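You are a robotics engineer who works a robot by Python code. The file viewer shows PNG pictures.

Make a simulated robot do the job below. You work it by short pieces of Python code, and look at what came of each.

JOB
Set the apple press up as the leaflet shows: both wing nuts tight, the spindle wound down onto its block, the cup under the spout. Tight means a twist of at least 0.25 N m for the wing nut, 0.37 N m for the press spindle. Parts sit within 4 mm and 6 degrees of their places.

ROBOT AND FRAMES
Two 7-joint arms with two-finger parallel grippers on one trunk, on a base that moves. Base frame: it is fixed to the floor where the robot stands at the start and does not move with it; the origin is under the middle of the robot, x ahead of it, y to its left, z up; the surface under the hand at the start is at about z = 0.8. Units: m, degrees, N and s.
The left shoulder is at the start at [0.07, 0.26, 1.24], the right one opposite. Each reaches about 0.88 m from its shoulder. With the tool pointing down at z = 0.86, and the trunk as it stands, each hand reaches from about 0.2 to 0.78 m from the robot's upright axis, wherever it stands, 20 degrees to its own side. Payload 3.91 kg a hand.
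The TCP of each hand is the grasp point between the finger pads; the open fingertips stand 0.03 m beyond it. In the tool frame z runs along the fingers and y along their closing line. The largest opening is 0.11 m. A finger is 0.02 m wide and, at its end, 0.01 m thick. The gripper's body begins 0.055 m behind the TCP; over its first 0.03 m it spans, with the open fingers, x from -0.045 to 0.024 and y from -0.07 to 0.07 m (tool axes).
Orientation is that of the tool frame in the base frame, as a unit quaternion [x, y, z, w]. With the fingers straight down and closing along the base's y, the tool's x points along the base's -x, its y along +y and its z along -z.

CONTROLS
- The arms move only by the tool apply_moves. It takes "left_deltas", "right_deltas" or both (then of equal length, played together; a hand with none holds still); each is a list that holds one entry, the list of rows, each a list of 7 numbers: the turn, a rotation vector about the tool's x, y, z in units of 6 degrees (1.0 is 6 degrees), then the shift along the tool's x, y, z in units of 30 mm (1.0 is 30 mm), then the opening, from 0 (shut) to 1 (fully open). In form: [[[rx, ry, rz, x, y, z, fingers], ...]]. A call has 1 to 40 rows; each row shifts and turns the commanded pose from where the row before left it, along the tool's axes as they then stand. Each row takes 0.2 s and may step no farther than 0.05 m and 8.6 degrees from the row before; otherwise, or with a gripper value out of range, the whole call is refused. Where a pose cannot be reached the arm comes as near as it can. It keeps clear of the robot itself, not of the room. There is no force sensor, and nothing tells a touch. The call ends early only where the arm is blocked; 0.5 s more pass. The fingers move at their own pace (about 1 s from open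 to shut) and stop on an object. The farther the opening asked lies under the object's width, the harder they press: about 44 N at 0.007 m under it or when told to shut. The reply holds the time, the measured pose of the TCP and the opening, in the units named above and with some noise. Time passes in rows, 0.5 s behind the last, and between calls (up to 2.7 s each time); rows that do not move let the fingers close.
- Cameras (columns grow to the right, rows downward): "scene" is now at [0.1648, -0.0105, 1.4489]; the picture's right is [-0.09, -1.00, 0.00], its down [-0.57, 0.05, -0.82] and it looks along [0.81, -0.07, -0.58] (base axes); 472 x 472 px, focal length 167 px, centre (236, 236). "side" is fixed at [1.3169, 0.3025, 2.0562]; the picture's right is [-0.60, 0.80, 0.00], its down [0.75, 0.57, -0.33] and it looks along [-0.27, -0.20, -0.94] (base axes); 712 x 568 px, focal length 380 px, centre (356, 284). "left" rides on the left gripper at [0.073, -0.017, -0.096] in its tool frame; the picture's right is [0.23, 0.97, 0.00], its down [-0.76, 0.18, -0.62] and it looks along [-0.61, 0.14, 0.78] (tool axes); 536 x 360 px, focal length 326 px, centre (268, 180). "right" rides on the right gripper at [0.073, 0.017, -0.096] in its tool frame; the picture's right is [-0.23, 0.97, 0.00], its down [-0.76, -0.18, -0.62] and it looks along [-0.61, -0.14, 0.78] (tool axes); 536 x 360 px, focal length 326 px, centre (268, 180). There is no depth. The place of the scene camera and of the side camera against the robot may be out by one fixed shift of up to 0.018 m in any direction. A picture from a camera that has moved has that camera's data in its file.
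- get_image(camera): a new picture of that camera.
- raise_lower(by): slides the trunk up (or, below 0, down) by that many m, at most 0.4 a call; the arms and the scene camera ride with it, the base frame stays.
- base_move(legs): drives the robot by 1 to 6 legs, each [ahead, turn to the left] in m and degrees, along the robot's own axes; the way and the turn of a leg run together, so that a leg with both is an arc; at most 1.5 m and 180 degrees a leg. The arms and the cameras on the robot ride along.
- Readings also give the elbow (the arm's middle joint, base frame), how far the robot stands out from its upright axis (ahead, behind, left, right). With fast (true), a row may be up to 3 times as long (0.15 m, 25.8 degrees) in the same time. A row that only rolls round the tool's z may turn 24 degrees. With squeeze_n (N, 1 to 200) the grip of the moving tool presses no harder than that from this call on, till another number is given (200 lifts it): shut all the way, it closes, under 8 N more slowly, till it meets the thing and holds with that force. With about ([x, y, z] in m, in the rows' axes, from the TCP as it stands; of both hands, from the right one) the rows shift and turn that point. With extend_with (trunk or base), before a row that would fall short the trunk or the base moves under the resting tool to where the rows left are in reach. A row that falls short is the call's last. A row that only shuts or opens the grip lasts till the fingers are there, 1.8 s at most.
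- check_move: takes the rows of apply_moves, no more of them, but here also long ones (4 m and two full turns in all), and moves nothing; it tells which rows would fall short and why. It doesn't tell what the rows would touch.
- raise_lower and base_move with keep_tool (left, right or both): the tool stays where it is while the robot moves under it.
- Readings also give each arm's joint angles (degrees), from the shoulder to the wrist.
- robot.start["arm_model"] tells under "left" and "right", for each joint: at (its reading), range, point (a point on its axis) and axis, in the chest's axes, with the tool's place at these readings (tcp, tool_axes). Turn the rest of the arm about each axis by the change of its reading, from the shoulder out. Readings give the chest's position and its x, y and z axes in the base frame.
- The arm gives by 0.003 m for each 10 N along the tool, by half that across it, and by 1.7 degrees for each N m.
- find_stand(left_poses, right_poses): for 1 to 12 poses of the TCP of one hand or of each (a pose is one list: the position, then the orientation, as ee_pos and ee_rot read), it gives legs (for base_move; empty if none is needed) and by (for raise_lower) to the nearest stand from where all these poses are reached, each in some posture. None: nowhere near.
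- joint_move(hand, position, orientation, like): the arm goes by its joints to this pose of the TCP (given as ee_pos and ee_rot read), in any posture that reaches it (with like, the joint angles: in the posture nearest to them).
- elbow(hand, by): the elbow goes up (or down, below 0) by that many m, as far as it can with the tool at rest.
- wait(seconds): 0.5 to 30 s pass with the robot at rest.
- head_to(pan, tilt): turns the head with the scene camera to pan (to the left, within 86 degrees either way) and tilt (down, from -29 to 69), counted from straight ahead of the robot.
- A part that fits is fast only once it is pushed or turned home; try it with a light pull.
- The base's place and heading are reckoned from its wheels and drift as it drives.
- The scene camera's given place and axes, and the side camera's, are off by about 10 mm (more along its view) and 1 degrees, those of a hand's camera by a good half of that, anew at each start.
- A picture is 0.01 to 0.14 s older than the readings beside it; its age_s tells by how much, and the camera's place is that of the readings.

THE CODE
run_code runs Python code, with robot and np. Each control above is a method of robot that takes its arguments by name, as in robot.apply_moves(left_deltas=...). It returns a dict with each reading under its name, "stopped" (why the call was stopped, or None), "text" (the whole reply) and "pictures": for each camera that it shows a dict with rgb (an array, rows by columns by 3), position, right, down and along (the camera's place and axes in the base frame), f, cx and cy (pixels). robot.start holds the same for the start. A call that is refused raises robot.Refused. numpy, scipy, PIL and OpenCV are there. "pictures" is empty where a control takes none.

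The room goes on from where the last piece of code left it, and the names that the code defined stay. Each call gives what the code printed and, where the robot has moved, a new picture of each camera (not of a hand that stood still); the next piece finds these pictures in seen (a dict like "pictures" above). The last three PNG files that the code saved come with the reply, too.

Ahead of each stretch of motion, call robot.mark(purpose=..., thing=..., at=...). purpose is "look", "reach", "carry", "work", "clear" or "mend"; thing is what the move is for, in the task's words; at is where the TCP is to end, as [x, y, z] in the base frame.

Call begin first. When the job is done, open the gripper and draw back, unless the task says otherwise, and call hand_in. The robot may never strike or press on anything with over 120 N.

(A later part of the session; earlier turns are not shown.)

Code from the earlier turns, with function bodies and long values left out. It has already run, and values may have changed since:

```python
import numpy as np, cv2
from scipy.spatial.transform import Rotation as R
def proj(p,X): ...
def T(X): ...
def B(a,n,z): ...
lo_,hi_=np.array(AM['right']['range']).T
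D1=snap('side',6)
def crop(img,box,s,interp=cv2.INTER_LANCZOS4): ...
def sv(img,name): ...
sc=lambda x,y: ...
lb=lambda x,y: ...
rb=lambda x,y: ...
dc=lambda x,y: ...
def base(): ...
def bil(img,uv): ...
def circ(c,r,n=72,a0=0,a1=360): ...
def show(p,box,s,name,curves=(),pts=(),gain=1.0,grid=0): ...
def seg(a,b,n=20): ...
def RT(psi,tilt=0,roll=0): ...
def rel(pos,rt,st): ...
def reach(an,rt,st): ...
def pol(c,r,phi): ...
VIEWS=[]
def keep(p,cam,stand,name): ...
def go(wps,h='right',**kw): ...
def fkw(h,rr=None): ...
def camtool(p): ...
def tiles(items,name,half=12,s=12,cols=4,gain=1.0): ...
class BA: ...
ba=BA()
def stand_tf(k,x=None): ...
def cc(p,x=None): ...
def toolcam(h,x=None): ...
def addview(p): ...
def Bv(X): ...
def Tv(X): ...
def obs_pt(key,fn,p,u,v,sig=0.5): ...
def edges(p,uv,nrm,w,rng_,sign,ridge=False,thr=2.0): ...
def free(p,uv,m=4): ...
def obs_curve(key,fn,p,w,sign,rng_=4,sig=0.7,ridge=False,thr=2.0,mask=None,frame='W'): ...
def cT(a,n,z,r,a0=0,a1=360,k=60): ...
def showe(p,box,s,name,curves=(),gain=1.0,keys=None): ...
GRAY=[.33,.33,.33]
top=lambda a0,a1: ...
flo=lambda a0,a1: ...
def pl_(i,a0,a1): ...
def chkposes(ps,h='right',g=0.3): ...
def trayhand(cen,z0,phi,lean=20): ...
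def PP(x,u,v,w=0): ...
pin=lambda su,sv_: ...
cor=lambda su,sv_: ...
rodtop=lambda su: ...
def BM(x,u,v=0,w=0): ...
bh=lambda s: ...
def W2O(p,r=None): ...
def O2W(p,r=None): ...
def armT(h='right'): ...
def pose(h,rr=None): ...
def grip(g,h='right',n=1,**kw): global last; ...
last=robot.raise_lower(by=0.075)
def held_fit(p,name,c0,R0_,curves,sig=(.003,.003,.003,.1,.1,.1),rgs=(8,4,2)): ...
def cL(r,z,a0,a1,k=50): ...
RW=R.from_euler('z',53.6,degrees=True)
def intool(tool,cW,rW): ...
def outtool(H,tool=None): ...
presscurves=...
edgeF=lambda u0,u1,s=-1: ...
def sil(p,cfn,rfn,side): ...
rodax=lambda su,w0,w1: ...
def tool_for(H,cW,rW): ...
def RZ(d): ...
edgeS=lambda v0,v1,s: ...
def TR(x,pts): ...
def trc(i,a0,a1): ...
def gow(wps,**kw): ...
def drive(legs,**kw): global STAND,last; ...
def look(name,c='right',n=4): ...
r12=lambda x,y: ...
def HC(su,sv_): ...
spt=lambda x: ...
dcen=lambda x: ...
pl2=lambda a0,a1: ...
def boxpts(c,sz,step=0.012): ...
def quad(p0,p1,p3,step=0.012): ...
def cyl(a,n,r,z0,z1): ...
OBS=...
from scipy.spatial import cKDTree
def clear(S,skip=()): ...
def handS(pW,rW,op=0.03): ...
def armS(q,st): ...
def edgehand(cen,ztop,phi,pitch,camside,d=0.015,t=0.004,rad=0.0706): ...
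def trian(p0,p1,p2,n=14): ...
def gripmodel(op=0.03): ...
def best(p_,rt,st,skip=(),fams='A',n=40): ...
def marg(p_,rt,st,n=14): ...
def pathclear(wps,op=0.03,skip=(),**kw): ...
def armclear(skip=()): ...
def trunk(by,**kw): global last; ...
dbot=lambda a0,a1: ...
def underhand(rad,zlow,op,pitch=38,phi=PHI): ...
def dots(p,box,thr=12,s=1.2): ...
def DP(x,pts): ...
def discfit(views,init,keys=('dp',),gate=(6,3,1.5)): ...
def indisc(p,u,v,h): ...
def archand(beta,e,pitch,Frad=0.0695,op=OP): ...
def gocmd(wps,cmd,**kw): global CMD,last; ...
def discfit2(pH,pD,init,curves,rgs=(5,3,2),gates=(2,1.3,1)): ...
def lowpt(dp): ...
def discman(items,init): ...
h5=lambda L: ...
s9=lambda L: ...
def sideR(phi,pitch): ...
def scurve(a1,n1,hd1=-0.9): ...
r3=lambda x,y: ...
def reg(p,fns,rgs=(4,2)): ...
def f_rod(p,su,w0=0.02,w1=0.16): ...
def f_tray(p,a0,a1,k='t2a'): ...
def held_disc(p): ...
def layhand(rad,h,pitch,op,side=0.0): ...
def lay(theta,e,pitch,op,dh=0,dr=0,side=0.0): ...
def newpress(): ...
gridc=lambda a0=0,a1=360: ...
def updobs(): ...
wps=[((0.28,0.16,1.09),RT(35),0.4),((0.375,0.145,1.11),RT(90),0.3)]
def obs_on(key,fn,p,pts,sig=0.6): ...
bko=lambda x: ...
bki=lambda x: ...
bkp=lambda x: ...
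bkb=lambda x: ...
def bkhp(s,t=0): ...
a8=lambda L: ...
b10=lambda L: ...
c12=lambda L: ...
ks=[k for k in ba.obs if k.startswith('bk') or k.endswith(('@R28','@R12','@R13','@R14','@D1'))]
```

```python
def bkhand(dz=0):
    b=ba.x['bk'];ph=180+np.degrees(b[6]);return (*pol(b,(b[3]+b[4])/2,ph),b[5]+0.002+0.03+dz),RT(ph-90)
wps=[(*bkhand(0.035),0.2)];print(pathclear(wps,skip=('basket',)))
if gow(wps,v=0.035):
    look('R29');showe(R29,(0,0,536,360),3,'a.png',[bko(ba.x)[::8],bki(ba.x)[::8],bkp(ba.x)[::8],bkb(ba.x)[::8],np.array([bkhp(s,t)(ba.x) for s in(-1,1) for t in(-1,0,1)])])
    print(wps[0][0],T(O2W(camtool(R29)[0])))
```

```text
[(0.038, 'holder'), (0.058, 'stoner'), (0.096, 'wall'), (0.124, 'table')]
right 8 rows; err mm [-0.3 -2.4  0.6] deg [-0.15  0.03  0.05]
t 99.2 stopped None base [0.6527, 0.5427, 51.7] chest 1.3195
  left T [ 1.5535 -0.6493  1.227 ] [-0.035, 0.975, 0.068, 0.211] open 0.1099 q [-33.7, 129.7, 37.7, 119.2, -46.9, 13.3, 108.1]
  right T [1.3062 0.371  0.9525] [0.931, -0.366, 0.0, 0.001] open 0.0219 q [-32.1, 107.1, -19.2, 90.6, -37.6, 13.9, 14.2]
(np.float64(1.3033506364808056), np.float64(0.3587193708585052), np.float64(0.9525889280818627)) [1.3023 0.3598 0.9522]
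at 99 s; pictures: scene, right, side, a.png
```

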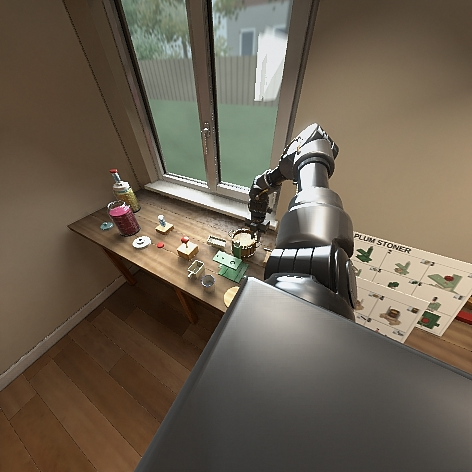

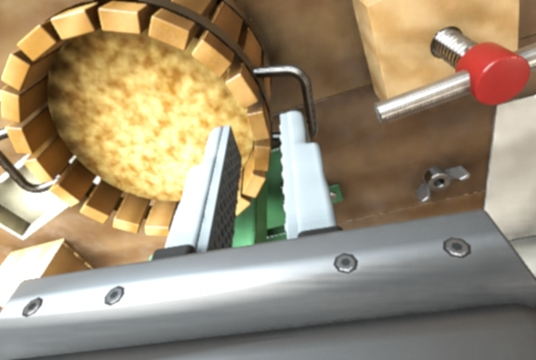

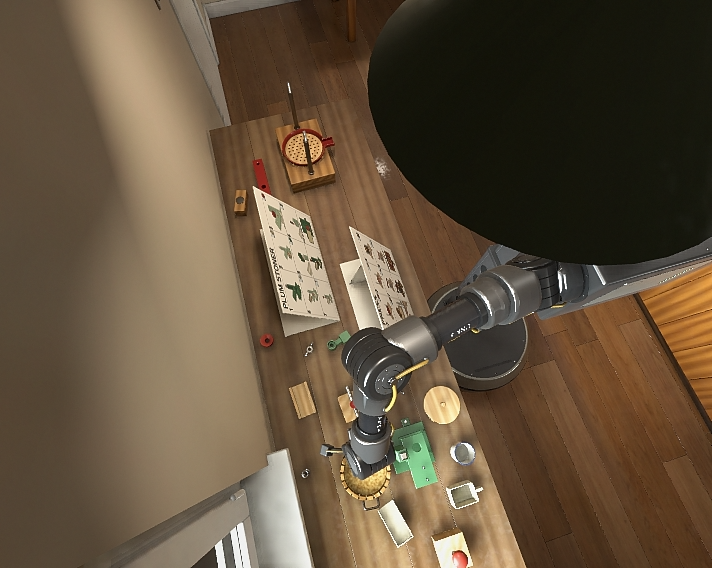

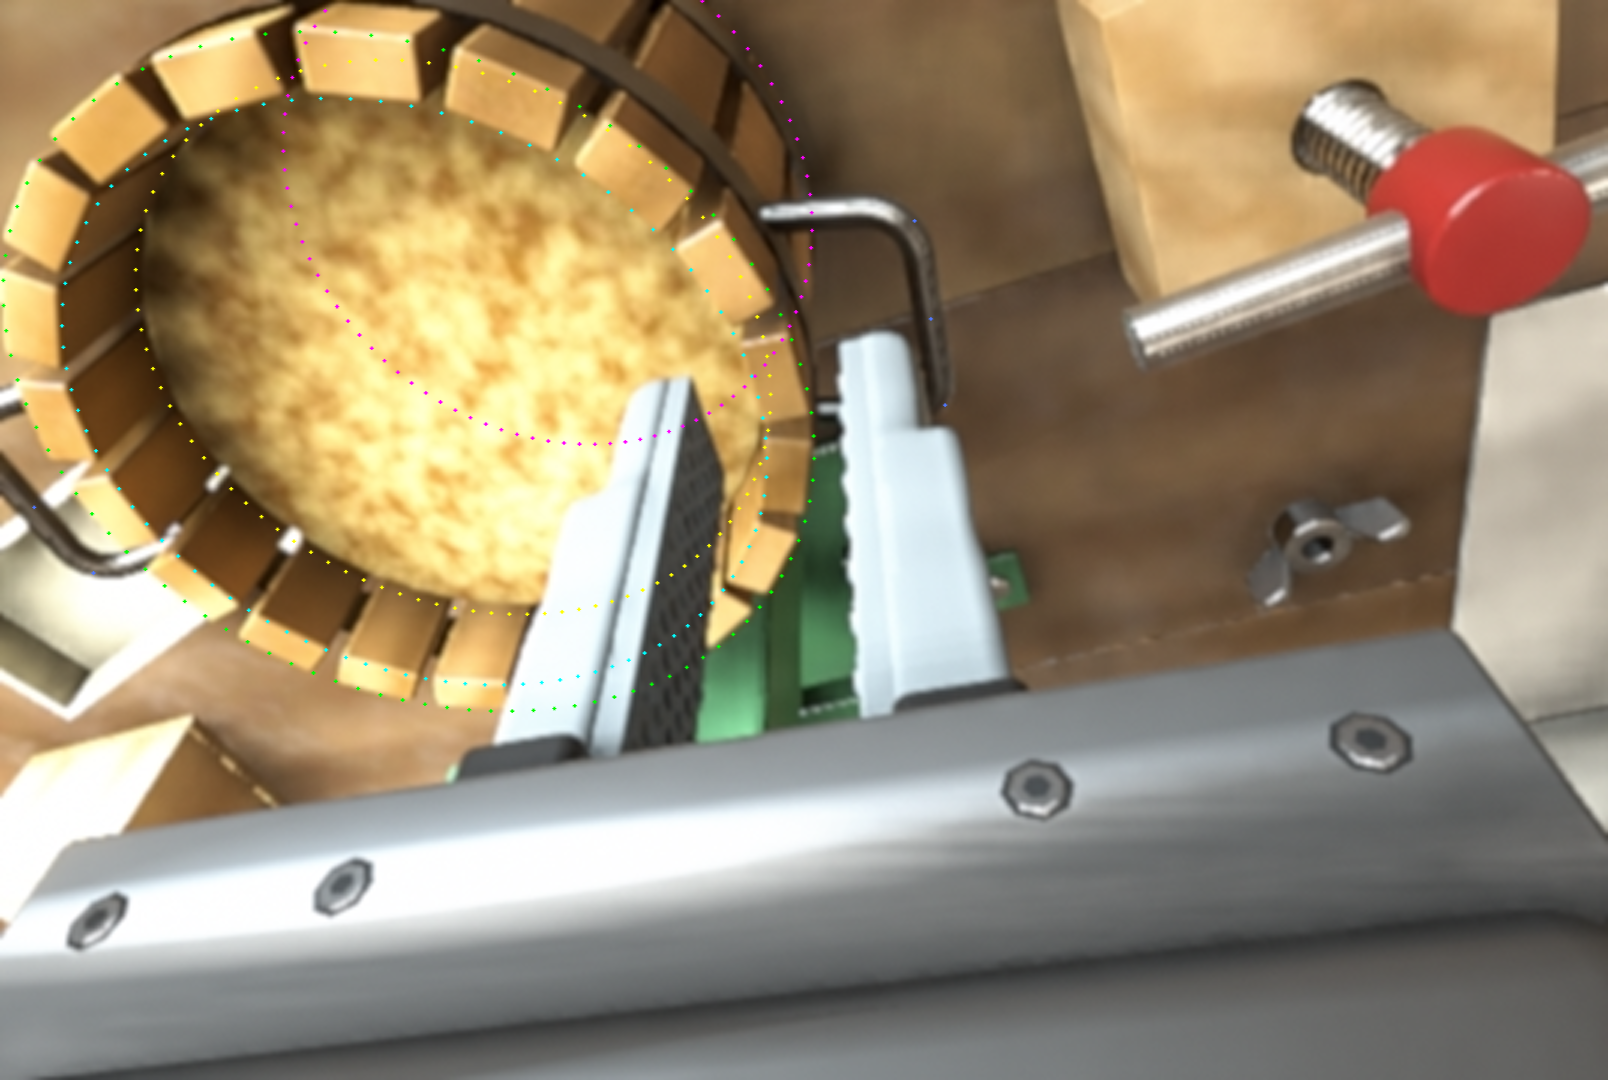

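```python
import inspect
print(pose('right'))
```

```text
(array([1.3865, 0.3513, 0.9531]), Rotation.from_matrix(array([[ 0.7323, -0.6809, -0.0006],
                            [-0.6809, -0.7323, -0.0026],
                            [ 0.0013,  0.0023, -1.    ]])))
at 99 s; pictures: none, as the robot has not moved
```

```python
print({k:np.round(v,4) for k,v in ba.x.items() if not k.startswith('v') and k!='_c'})
print(list(OBS))
showe(R29,(0,0,536,360),2,'a.png')
```

```text
{'cam_right': array([ 0.0041, -0.0008, -0.01  , -0.0034, -0.0032, -0.0004]), 'cam_left': array([0., 0., 0., 0., 0., 0.]), 'cam_side': array([-0.0017,  0.0014, -0.0078,  0.0022,  0.0031,  0.0128]), 'cam_scene': array([0., 0., 0., 0., 0., 0.]), 'st0': array([ 0.0005, -0.    , -0.0057]), 'st1': array([-0.0012, -0.0003, -0.0057]), 'ftip': array([ 0.01  ,  0.0315,  0.0012, -0.0097]), 'zt': array([0.7989]), 'lfc': array([0.4936, 0.2999, 0.8048]), 'lfa': array([0.719 , 0.0551, 0.7956]), 'tray': array([0.5253, 0.1384, 0.8216, 0.0814, 0.8029, 0.0727]), 'plank': array([0.1443, 0.0152, 0.2962, 0.0141, 0.    , 0.    ]), 'press': array([0.2475, 0.247 , 0.0172, 0.868 ]), 'pdim': array([0.1083, 0.1339, 0.084 , 0.0572, 0.0112, 0.2154]), 'beam': array([0.3278, 0.4358, 0.0221, 0.8225]), 'rr': array([0.0081, 0.005 ]), 'tray2': array([ 0.0003,  0.0006, -0.0003]), 'spout': array([0.1169, 0.0158, 0.0127]), 'st3': array([-0.0059, -0.0024, -0.002 ]), 'lfb': array([1.1306, 0.2559, 0.802 ]), 'hold': array([ 1.1888,  0.3431, -0.0827,  0.8486,  0.0403]), 'sptop': array([0.9072]), 'wn2': array([1.1812, 0.1933, 0.8101]), 'disc': array([1.1219, 0.4874, 0.8206, 0.0702]), 'pk2': array([0.4491]), 'dth': array([0.0078]), 'dp': array([ 1.1606,  0.5677,  0.8552,  0.7404,  0.324 , -0.0774]), 'st4': array([-0.0049,  0.0014,  0.0086]),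 'grid': array([0.0013, 0.0019, 0.0115]), 'st5': array([-0.0091, -0.0105,  0.0062]), 'bk': array([ 1.3676,  0.3657,  0.9082,  0.0689,  0.0604,  0.8856, -0.1084]), 'bkh': array([0.0918, 0.8964, 0.018 ])}
['apple', 'plum', 'wall', 'sill', 'holder', 'lever', 'wn1', 'wn2', 'ring', 'basket', 'stoner', 'rods', 'board']
at 99 s; pictures: a.png
```

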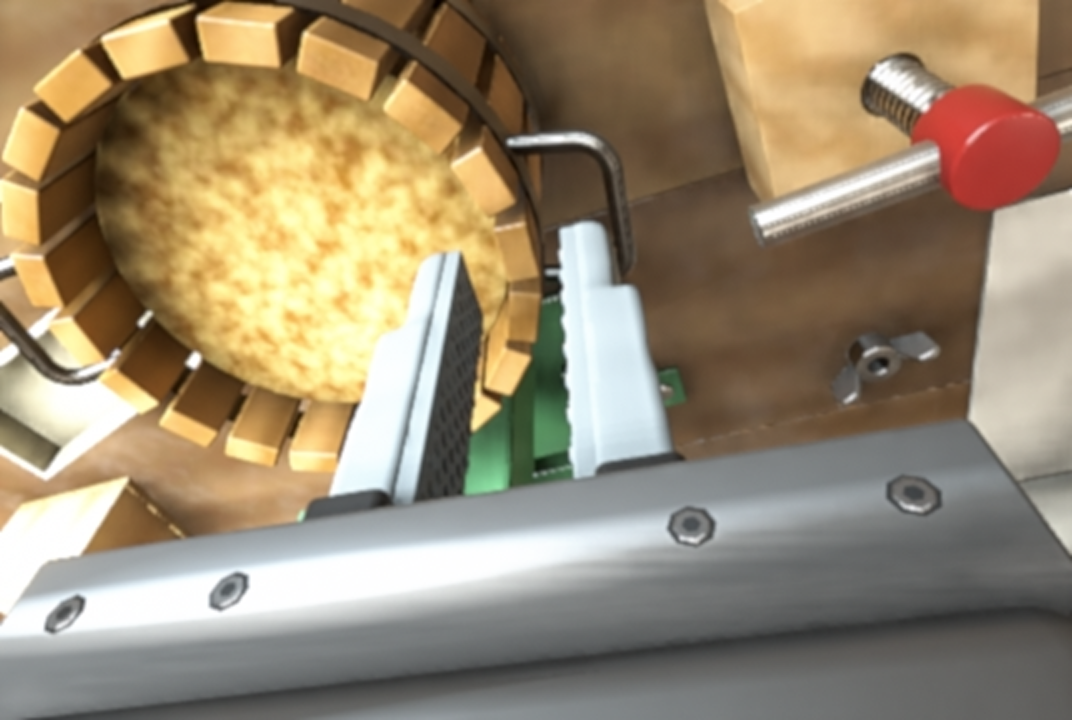

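```python
p0,r0=bkhand(0)
robot.mark(purpose='reach',thing='basket',at=[float(v) for v in W2O(B(*p0))])
gow([(p0,r0,0.2)],v=0.018)
CMD=W2O(B(*p0),r0)
grip(0)
look('R30');TOOL30=O2W(*pose('right'))
b=ba.x['bk']
showe(R30,(0,0,536,300),2,'a.png',[bko(ba.x)[::6],bki(ba.x)[::6]])
print(last['right_opening'],T(TOOL30[0]),p0)
```

```text
right 4 rows; err mm [0.3 0.5 0.1] deg [-0.11  0.09  0.04]
t 100.4 stopped None base [0.6527, 0.5428, 51.7] chest 1.3195
  left T [ 1.5538 -0.6491  1.2271] [-0.035, 0.975, 0.068, 0.211] open 0.1099 q [-33.7, 129.7, 37.7, 119.2, -46.9, 13.3, 108.1]
  right T [1.3097 0.3706 0.9176] [0.931, -0.366, 0.0, 0.001] open 0.0219 q [-46.4, 104.8, -7.4, 87.3, -35.7, 12.4, 13.8]
opening 0.0116 stopped None T [1.303  0.3579 0.9167]
0.0116 [1.303  0.3579 0.9167] (np.float64(1.3033506364808056), np.float64(0.3587193708585052), np.float64(0.9175889280818627))
at 102 s; pictures: scene, right, side, a.png
```

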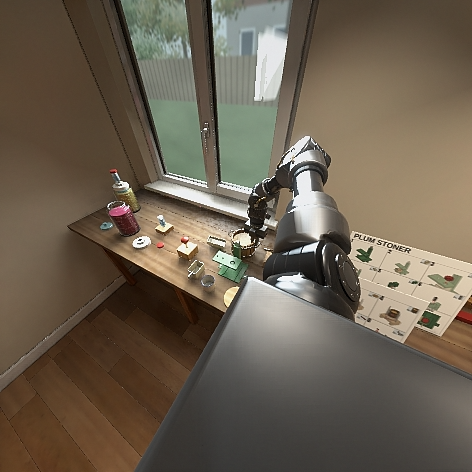

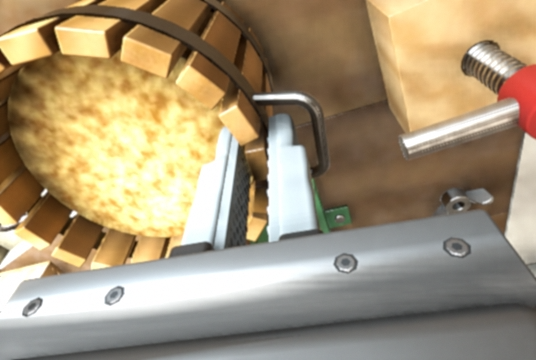

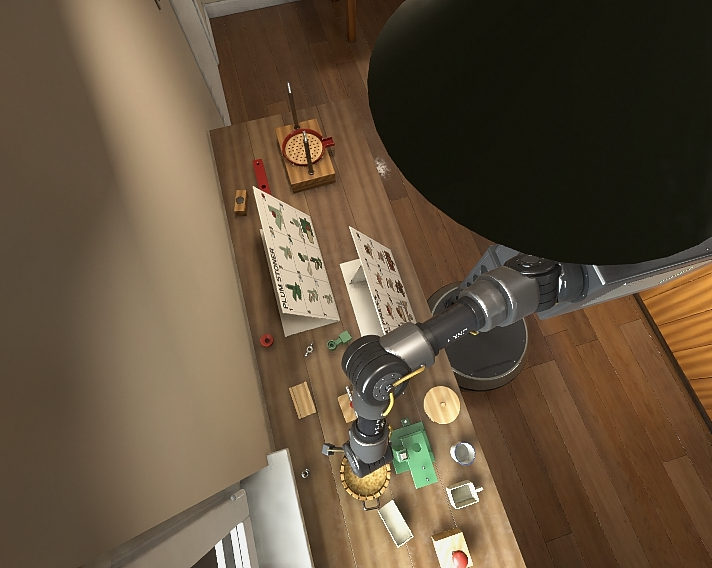

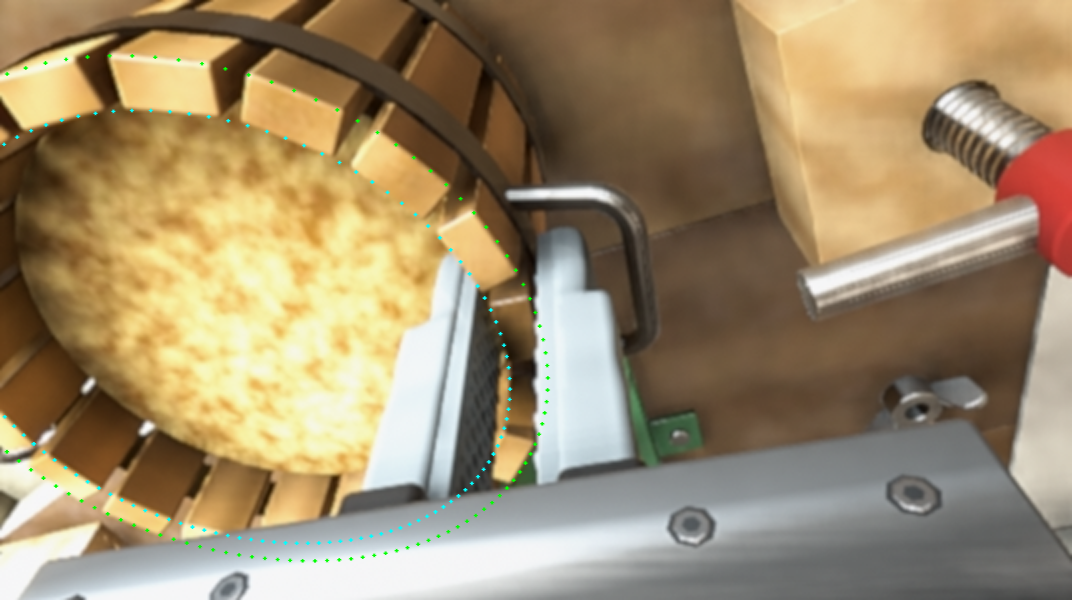

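```python
robot.mark(purpose='carry',thing='basket',at=[float(v) for v in W2O(B(0.2465,0.312,0.998))])
gocmd([((p0[0],p0[1],p0[2]+0.03),r0,0)],CMD,v=0.012)
look('R31')
b=ba.x['bk']
cW=B(b[0],b[1],b[2]);rW=RW*R.from_rotvec([0,0,b[6]])
print(RW.as_matrix())
HB0=intool(O2W(*W2O(B(*p0),r0)),cW,rW)
im=show(dict(toolcam('right'),rgb=R31['rgb']),(0,0,536,300),2,'a.png',[HB0[0]+HB0[1].apply(cL(r,0,0,360,120)) for r in(b[3],b[4])])
```

```text
5 rows; err T mm [ 0.2 -1.3 -0.3] deg [ 0.25  0.23 -0.03] open 0.0117 q [-32.3, 105.9, -17.7, 90.7, -38.8, 13.1, 13.8] None t 104.3
[[ 0.5934 -0.8049  0.    ]
 [ 0.8049  0.5934  0.    ]
 [ 0.      0.      1.    ]]
at 104 s; pictures: scene, right, side, a.png
```

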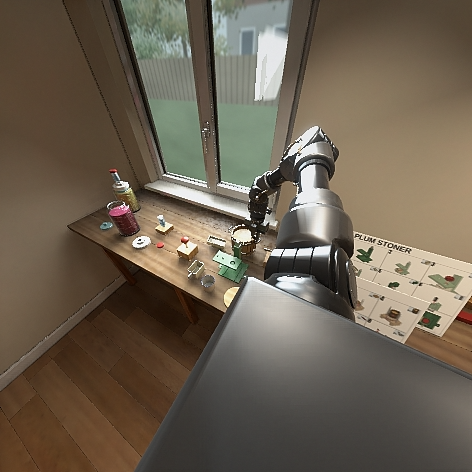

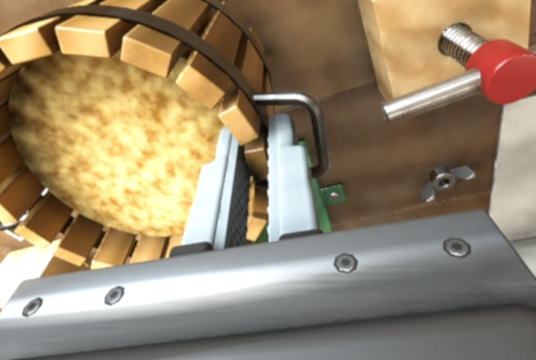

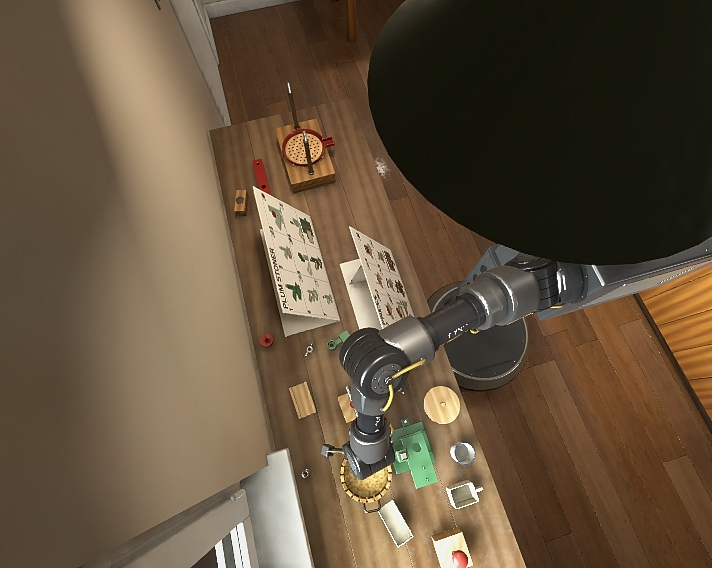

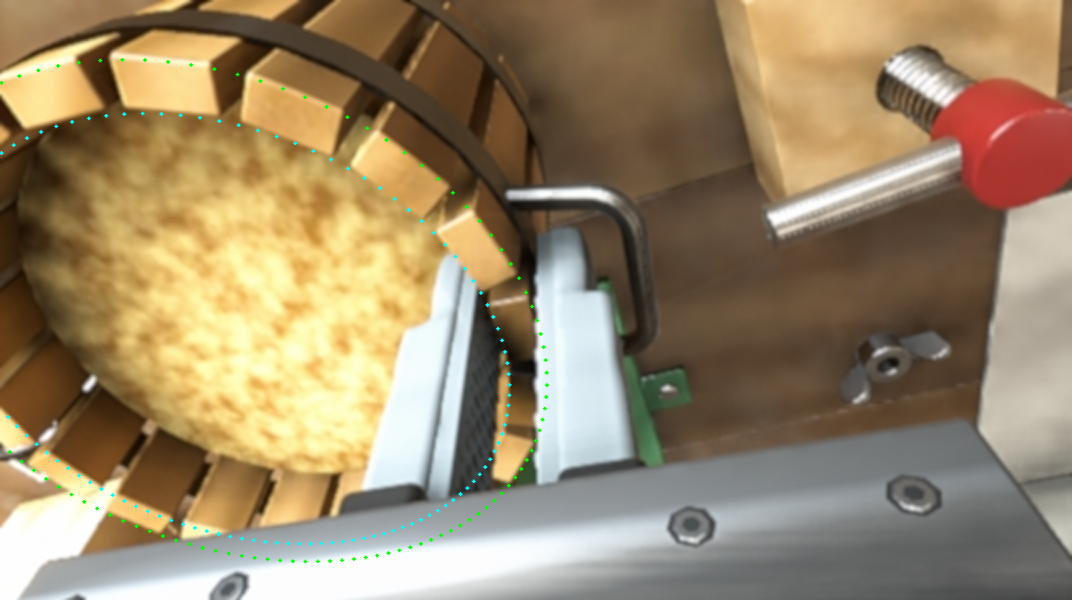

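```python
x,y,h=last['robot x, y, heading'];s0=T(O2W([x,y,0]));print(s0)
wps=[((p0[0],p0[1],1.10),RT(90),0),((s0[0]+0.1465,s0[1]+0.677,1.235),RT(179),0)]
print(pathclear(wps,skip=('basket',)))
gocmd(wps,CMD,v=0.035,w=7,rnd=0.05)
armclear(skip=('basket',))
legs=scurve(0.10,-0.365);print(legs)
```

```text
[ 1.0156 -0.3426  0.    ]
[(0.053, 'holder'), (0.064, 'stoner'), (0.135, 'table'), (0.152, 'apple')]
19 rows; err T mm [ 2.6  0.8 -0.9] deg [ 0.17 -0.73  0.13] open 0.0117 q [21.2, 142.5, -55.5, 112.1, -49.1, 35.3, -90.2] None t 109.0
elbow [0.9888 0.1709 1.59  ] wrist [1.163  0.3334 1.424 ] arm [(0.246, 'wall'), (0.324, 'apple')] hand [(0.178, 'apple'), (0.231, 'wall'), (0.29, 'stoner')]
[[-0.4579, -0.04], [-0.4579, 0.68]]
at 109 s; pictures: scene, right, side
```

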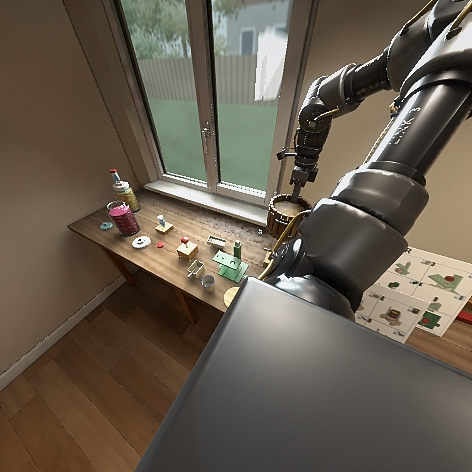

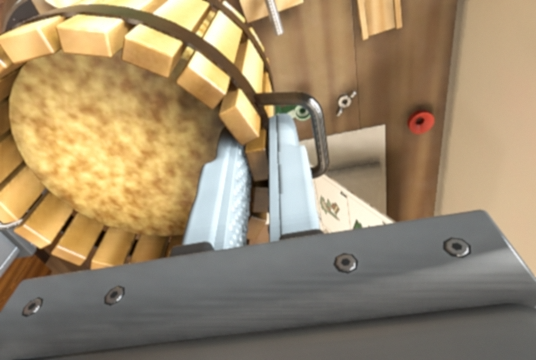

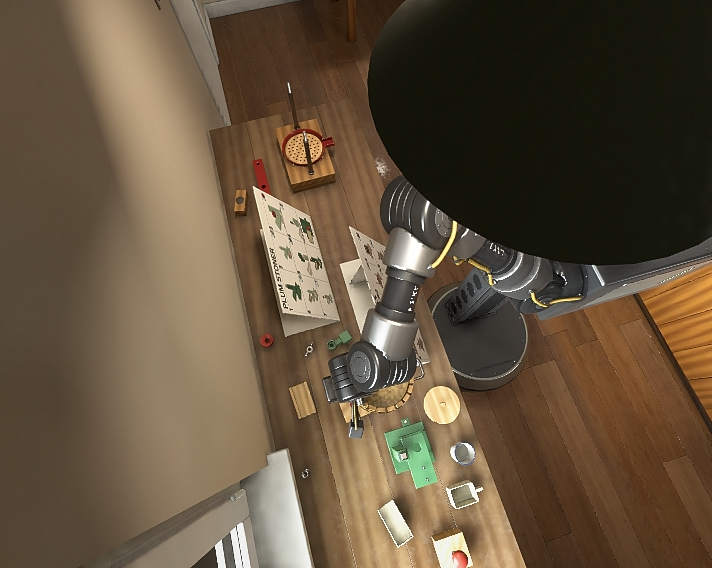

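```python
look('R32')
def vcam(pT,r,h='right'):
    tc=toolcam(h);P_=B(*pT)
    return dict(tc,position=P_+r.apply(tc['position']),right=r.apply(tc['right']),down=r.apply(tc['down']),along=r.apply(tc['along']))
def predict(pT,r,curves,base):
    return show(dict(vcam(pT,r),rgb=base['rgb']),(0,0,536,360),1,None,[Bv(c) for c in curves])
cur=presscurves(ba.x)+[trc(2,0,360)(ba.x),np.array([bh(s)(ba.x) for s in(-1,0,1)]),boxpts([0.375,0.538,0.82],[0.09,0.04,0.04])]
ims=[predict(pT,RT(179),cur,R32) for pT in[(0.2465,0.312,1.235),(0.2465,0.312,1.03),(0.35,0.312,1.235),(0.45,0.312,1.235)]]
sv(np.vstack([np.hstack(ims[:2]),np.hstack(ims[2:])]),'a.png')
```

```text
at 109 s; pictures: a.png
```

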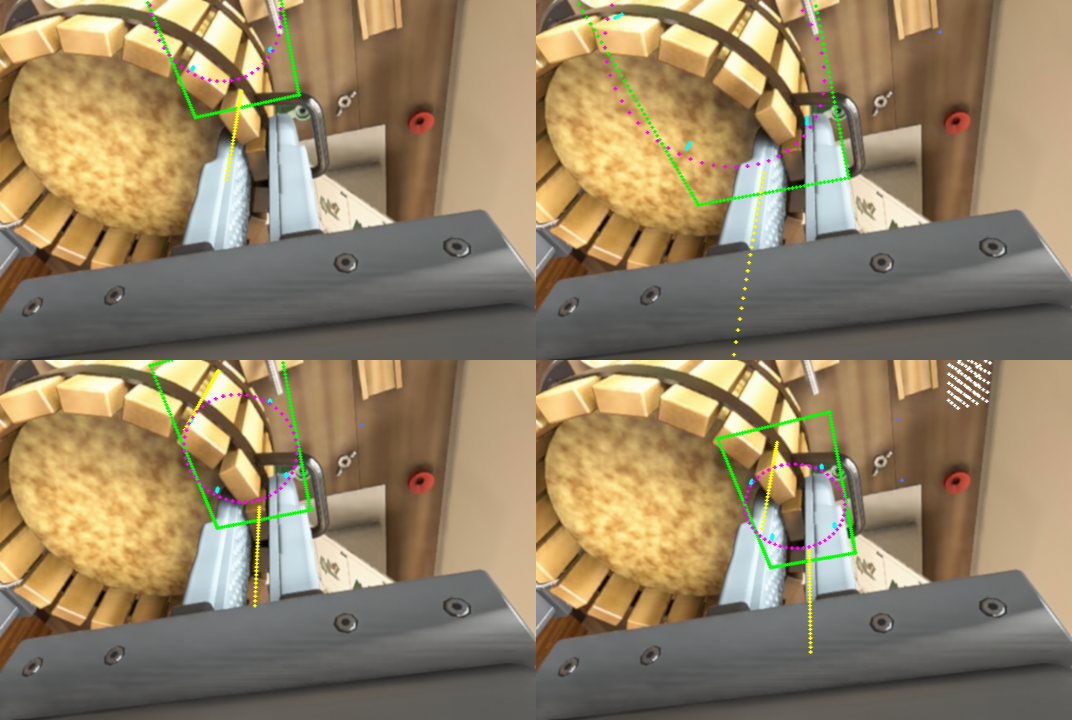

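```python
for ar in(0.10,0.16,0.22):
    print(ar,[ (round(float(m),1)) for m,q in [marg(B(0.2465,0.312,z),RT(179),(ar,-0.365,-0.9,1.32)) for z in(1.235,1.1,0.998)]])
print(last['right_joint angles'],lo_,hi_)
```

```text
0.1 [11.3, 22.2, 31.0]
0.16 [8.3, 17.4, 26.2]
0.22 [6.1, 10.7, 23.9]
[21.2, 142.5, -55.5, 112.1, -49.1, 35.3, -90.2] [ -66.  -23. -147.    2.  -84. -115. -172.] [170. 147. 147. 144.  84. 115. 172.]
at 109 s; pictures: none, as the robot has not moved
```

```python
drive([[-0.9158,0.64]])
look('R33')
cur=presscurves(ba.x)+[trc(2,0,360)(ba.x),np.array([bh(s)(ba.x) for s in(-1,0,1)])]
showe(R33,(180,0,536,240),3,'a.png',cur)
print(T(O2W(pose('right')[0])))
```

```text
stand 6 at [ 0.0931 -0.3558] heading -1.1 stopped None t 114.0
[0.2487 0.32   1.2351]
at 114 s; pictures: scene, right, left, side, a.png
```

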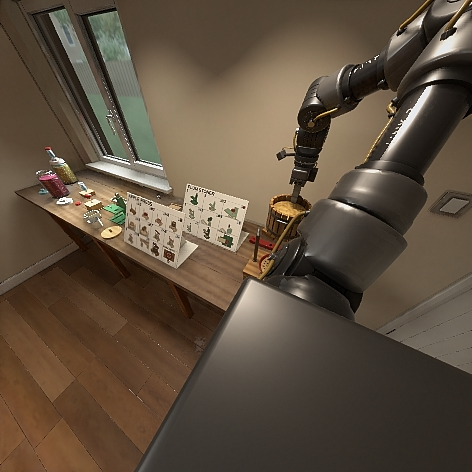

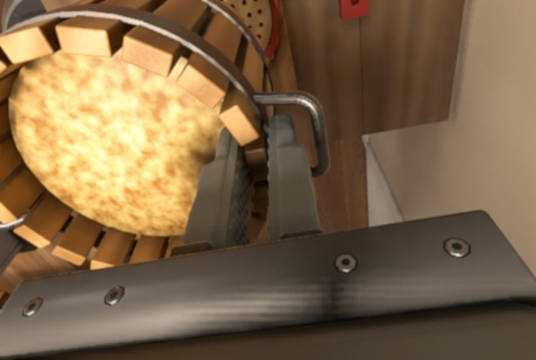

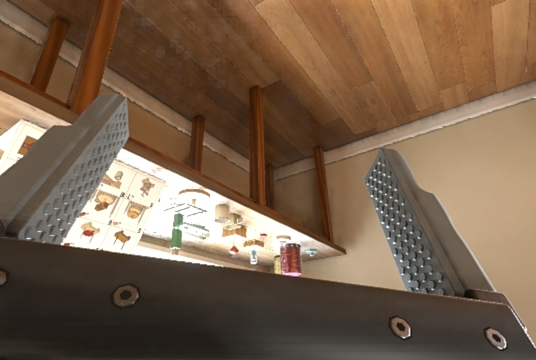

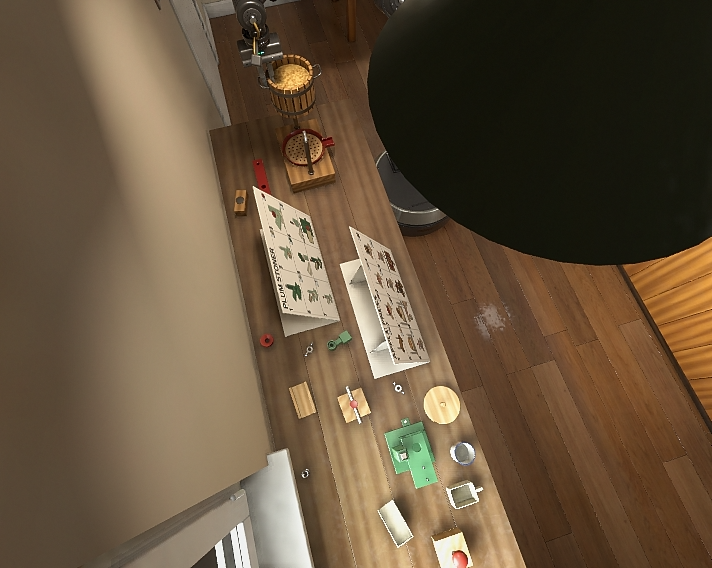

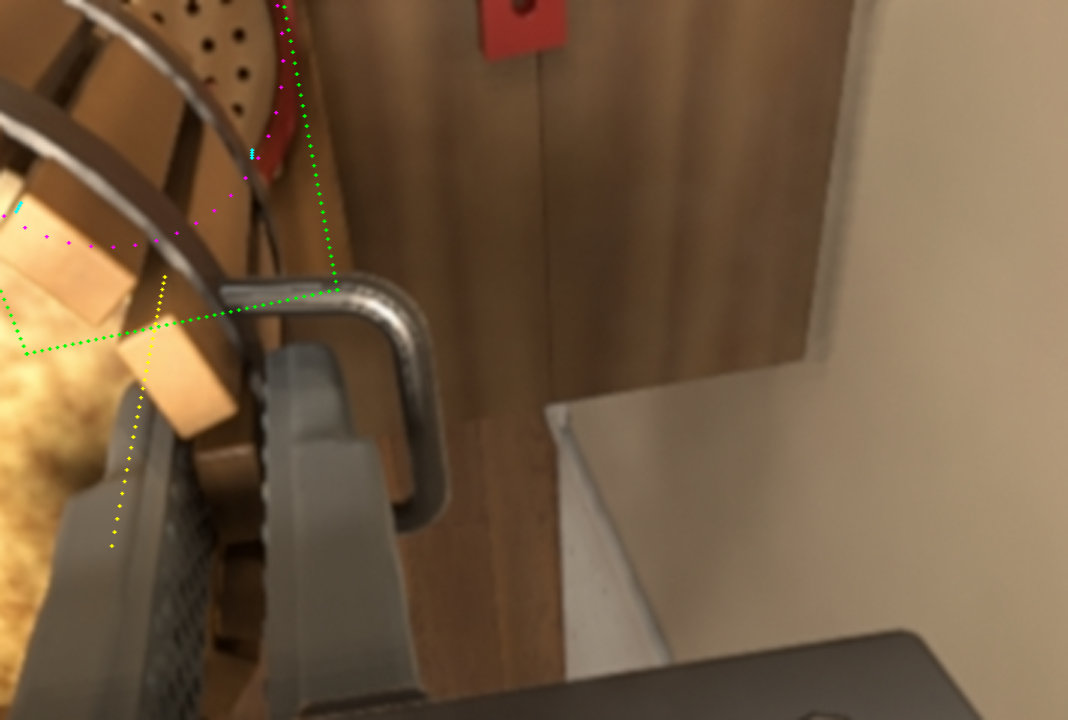

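```python
print(sorted(set(k.split('@')[0] for k in ba.obs)))
print([(v['name'],v['stand']) for v in VIEWS])
print(proj(cc(R33),Bv(np.array([bh(s)(ba.x) for s in(-1,0,1)]))))
tiles([(R33,354,10,1.5),(R33,272,50,1.8),(R33,291,88,1.8)],'a.png',half=22,s=9,cols=3)
```

```text
['bfront', 'bh+', 'bh-', 'bh0', 'bkb', 'bkh+', 'bkh-', 'bki', 'bko', 'bkp', 'bs+', 'bs+b', 'dc', 'disc', 'discn', 'fingers', 'fsym', 'grid', 'hc-1-1', 'hc-11', 'hc1-1', 'hc11', 'lfa', 'lfb', 'lfc', 'pk0', 'pk0b', 'pk1', 'pk2', 'rod1-1', 'rod11', 'spt', 't2a', 'trflo', 'trtop', 'trtop2', 'wn2']
[('R3', 2), ('R4', 2), ('R5', 2), ('R6', 2), ('R7', 2), ('R8', 2), ('R9', 2), ('R10', 2), ('R11', 2), ('R12', 3), ('S12', 3), ('R13', 3), ('R14', 3), ('R15', 3), ('R16', 3), ('R17', 3), ('D17', -1), ('S17', 3), ('R18', 3), ('D18', -1), ('R19', 3), ('R20', 3), ('D20', -1), ('R21', 3), ('D21', -1), ('R22', 3), ('D22', -1), ('R23', 3), ('R24', 4), ('D24', -1), ('S24', 4), ('R25', 4), ('D25', -1), ('R26', 4), ('D26', -1), ('R27', 4), ('D27', -1), ('R28', 5), ('R29', 5), ('R30', 5), ('R31', 5), ('R32', 5), ('R33', 6)]
[[ 349.9992   -4.7785]
 [ 344.6047 -106.0364]
 [ 336.9775 -249.205 ]]
at 114 s; pictures: a.png
```

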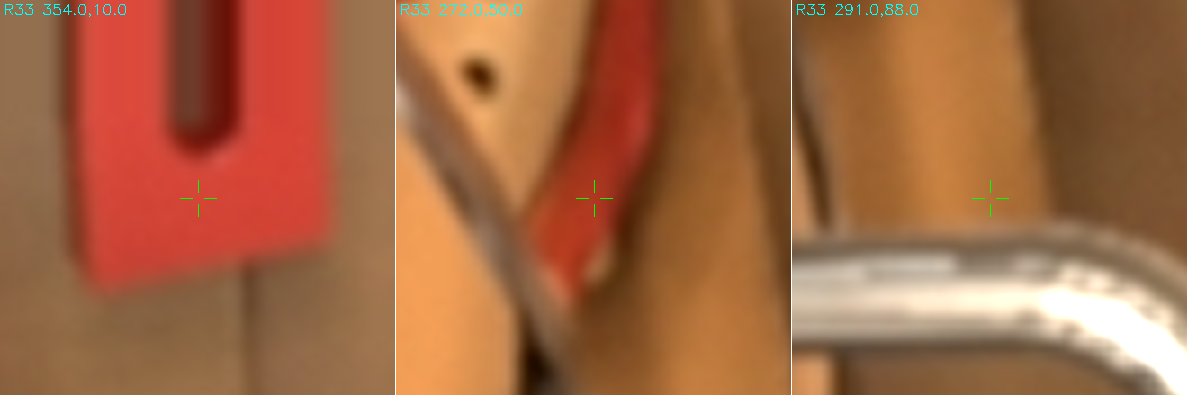

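```python
obs_pt('bh-',bh(-1),R33,354.5,1.0,0.7)
brear=lambda u0,u1:(lambda x:PP(x,np.linspace(u0,u1,25),x['pdim'][2]))
mk=lambda e:e[:,1]<88
reg(R33,[lambda rg:obs_curve('brear',brear(-0.12,0.0),R33,GRAY,0,rg,mask=mk),f_tray(R33,85,125),lambda rg:obs_curve('pk2',pl2(0.04,0.17),R33,GRAY,1,rg,ridge=True,thr=0.5)],rgs=(3,2))
cur=presscurves(ba.x)+[trc(2,0,360)(ba.x),np.array([bh(s)(ba.x) for s in(-1,0,1)]),gridc()(ba.x)]
showe(R33,(200,0,420,150),5,'a.png',cur)
print(T(O2W(pose('right')[0])))
```

```text
{'bh-@R33': 1.8, 'brear@R33': 0.7, 't2a@R33': 0.5, 'pk2@R33': 0.3}
st6 [-0.0077 -0.0091  0.0184] +- [0.0028 0.0008 0.0034]
vR33 [-0.      0.0001 -0.0001 -0.0002  0.0003  0.0002] +- [0.0004 0.0004 0.0004 0.001  0.001  0.001 ]
[0.2583 0.3137 1.2351]
at 114 s; pictures: a.png
```

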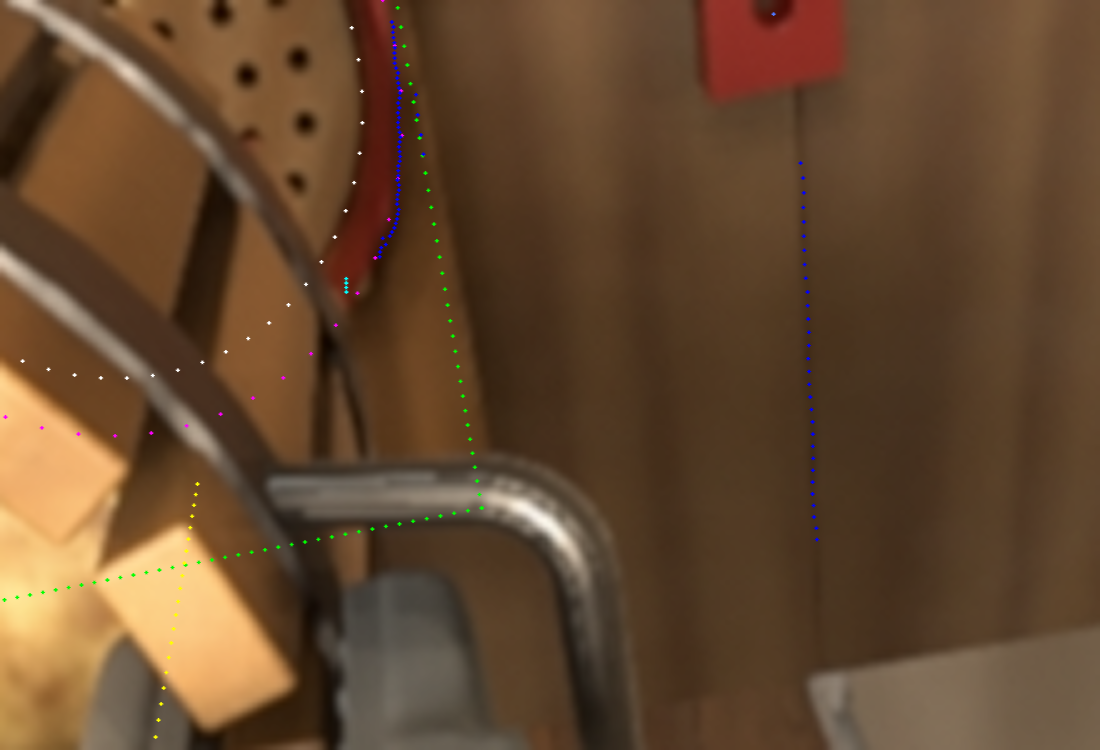

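```python
reg(R33,[lambda rg:obs_curve('brear',brear(-0.12,0.0),R33,GRAY,0,rg,mask=mk,thr=0.8),f_tray(R33,85,120),lambda rg:obs_curve('pk2',pl2(0.04,0.17),R33,GRAY,1,rg,ridge=True,thr=0.5)],rgs=(5,3,2))
cur=presscurves(ba.x)+[trc(2,0,360)(ba.x),np.array([bh(s)(ba.x) for s in(-1,0,1)]),gridc()(ba.x),pl2(0.04,0.17)(ba.x)]
showe(R33,(200,0,420,150),5,'a.png',cur,gain=1.4)
print(T(O2W(pose('right')[0])))
for k in ba.obs:
    if k.endswith('@R33'): print(k,np.round(ba.obs[k](ba.x),1))
```

```text
{'bh-@R33': 0.9, 'brear@R33': 2.0, 't2a@R33': 0.6, 'pk2@R33': 0.2}
st6 [-0.0122 -0.0089  0.0226] +- [0.0028 0.0008 0.0033]
vR33 [-0.      0.0001 -0.0001 -0.0001  0.0002  0.0001] +- [0.0004 0.0004 0.0004 0.001  0.001  0.001 ]
[0.2567 0.3132 1.2351]
bh-@R33 [0.6 1.2]
brear@R33 [-0.1 -0.2 -0.7 -3.  -3.  -2.5]
t2a@R33 [-0.1  0.1 -0.  -0.2 -0.3 -0.3 -0.4 -0.5 -0.6 -0.7 -0.7 -0.6 -0.4 -0.6 -0.5 -0.5 -0.4 -0.4 -0.5 -0.7 -0.5 -0.7 -0.6 -0.6 -0.7 -0.5 -0.4 -0.3 -0.3 -0.4 -0.3
 -0.1 -0.  -0.1 -0.1 -0.   0.1  0.1  0.3  0.6  0.5  0.6  0.6  0.8  1.2  1.2  1.3  1.4  1.3]
pk2@R33 [-0.2 -0.1  0.2  0.1  0.2  0.1 -0.   0.  -0.1 -0.2 -0.  -0.1  0.2  0.3  0.2  0.3  0.2  0.2  0.   0.   0.1  0.4  0.4  0.3  0.4  0.4  0.4  0.3  0.3  0.5]
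at 114 s; pictures: a.png
```

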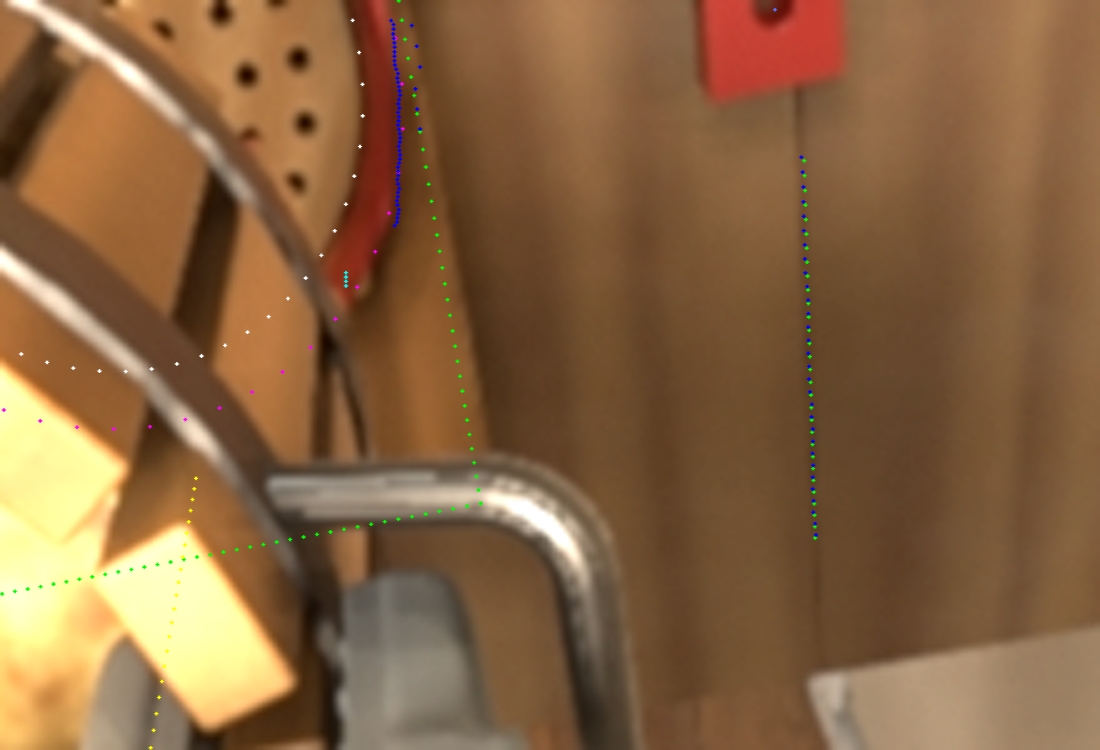

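```python
ba.obs.pop('brear@R33')
reg(R33,[f_tray(R33,85,125)],rgs=(2,))
def ortho(p,c,z,half=0.1,res=0.00025,gain=1.0):
    g=np.arange(-half,half,res)+res/2
    A,N=np.meshgrid(c[0]+g,c[1]-g)
    uv=proj(cc(p),Bv(np.c_[A.ravel(),N.ravel(),np.full(A.size,z)])).reshape(*A.shape,2).astype(np.float32)-0.5
    return np.clip(cv2.remap(p['rgb'].astype(np.float32),uv[...,0],uv[...,1],cv2.INTER_CUBIC)*gain,0,255).astype(np.uint8)
c=ba.x['press'][:2]
o1=ortho(R27,c,0.8795,res=0.0004);o2=ortho(R33,c,0.8795,res=0.0004,gain=1.4);o3=ortho(R26,c,0.8795,res=0.0004)
sv(np.hstack([o1,o2,o3]),'a.png')
sv(cv2.resize(np.dstack([o1[...,1],o2[...,1],o2[...,1]])[:250],None,fx=2,fy=2),'b.png')
```

```text
{'bh-@R33': 2.0, 't2a@R33': 0.5, 'pk2@R33': 0.2}
st6 [-0.0064 -0.009   0.0171] +- [0.003  0.0008 0.0036]
vR33 [-0.      0.     -0.0001 -0.0002  0.0003  0.0002] +- [0.0004 0.0004 0.0004 0.001  0.001  0.001 ]
at 114 s; pictures: a.png, b.png
```

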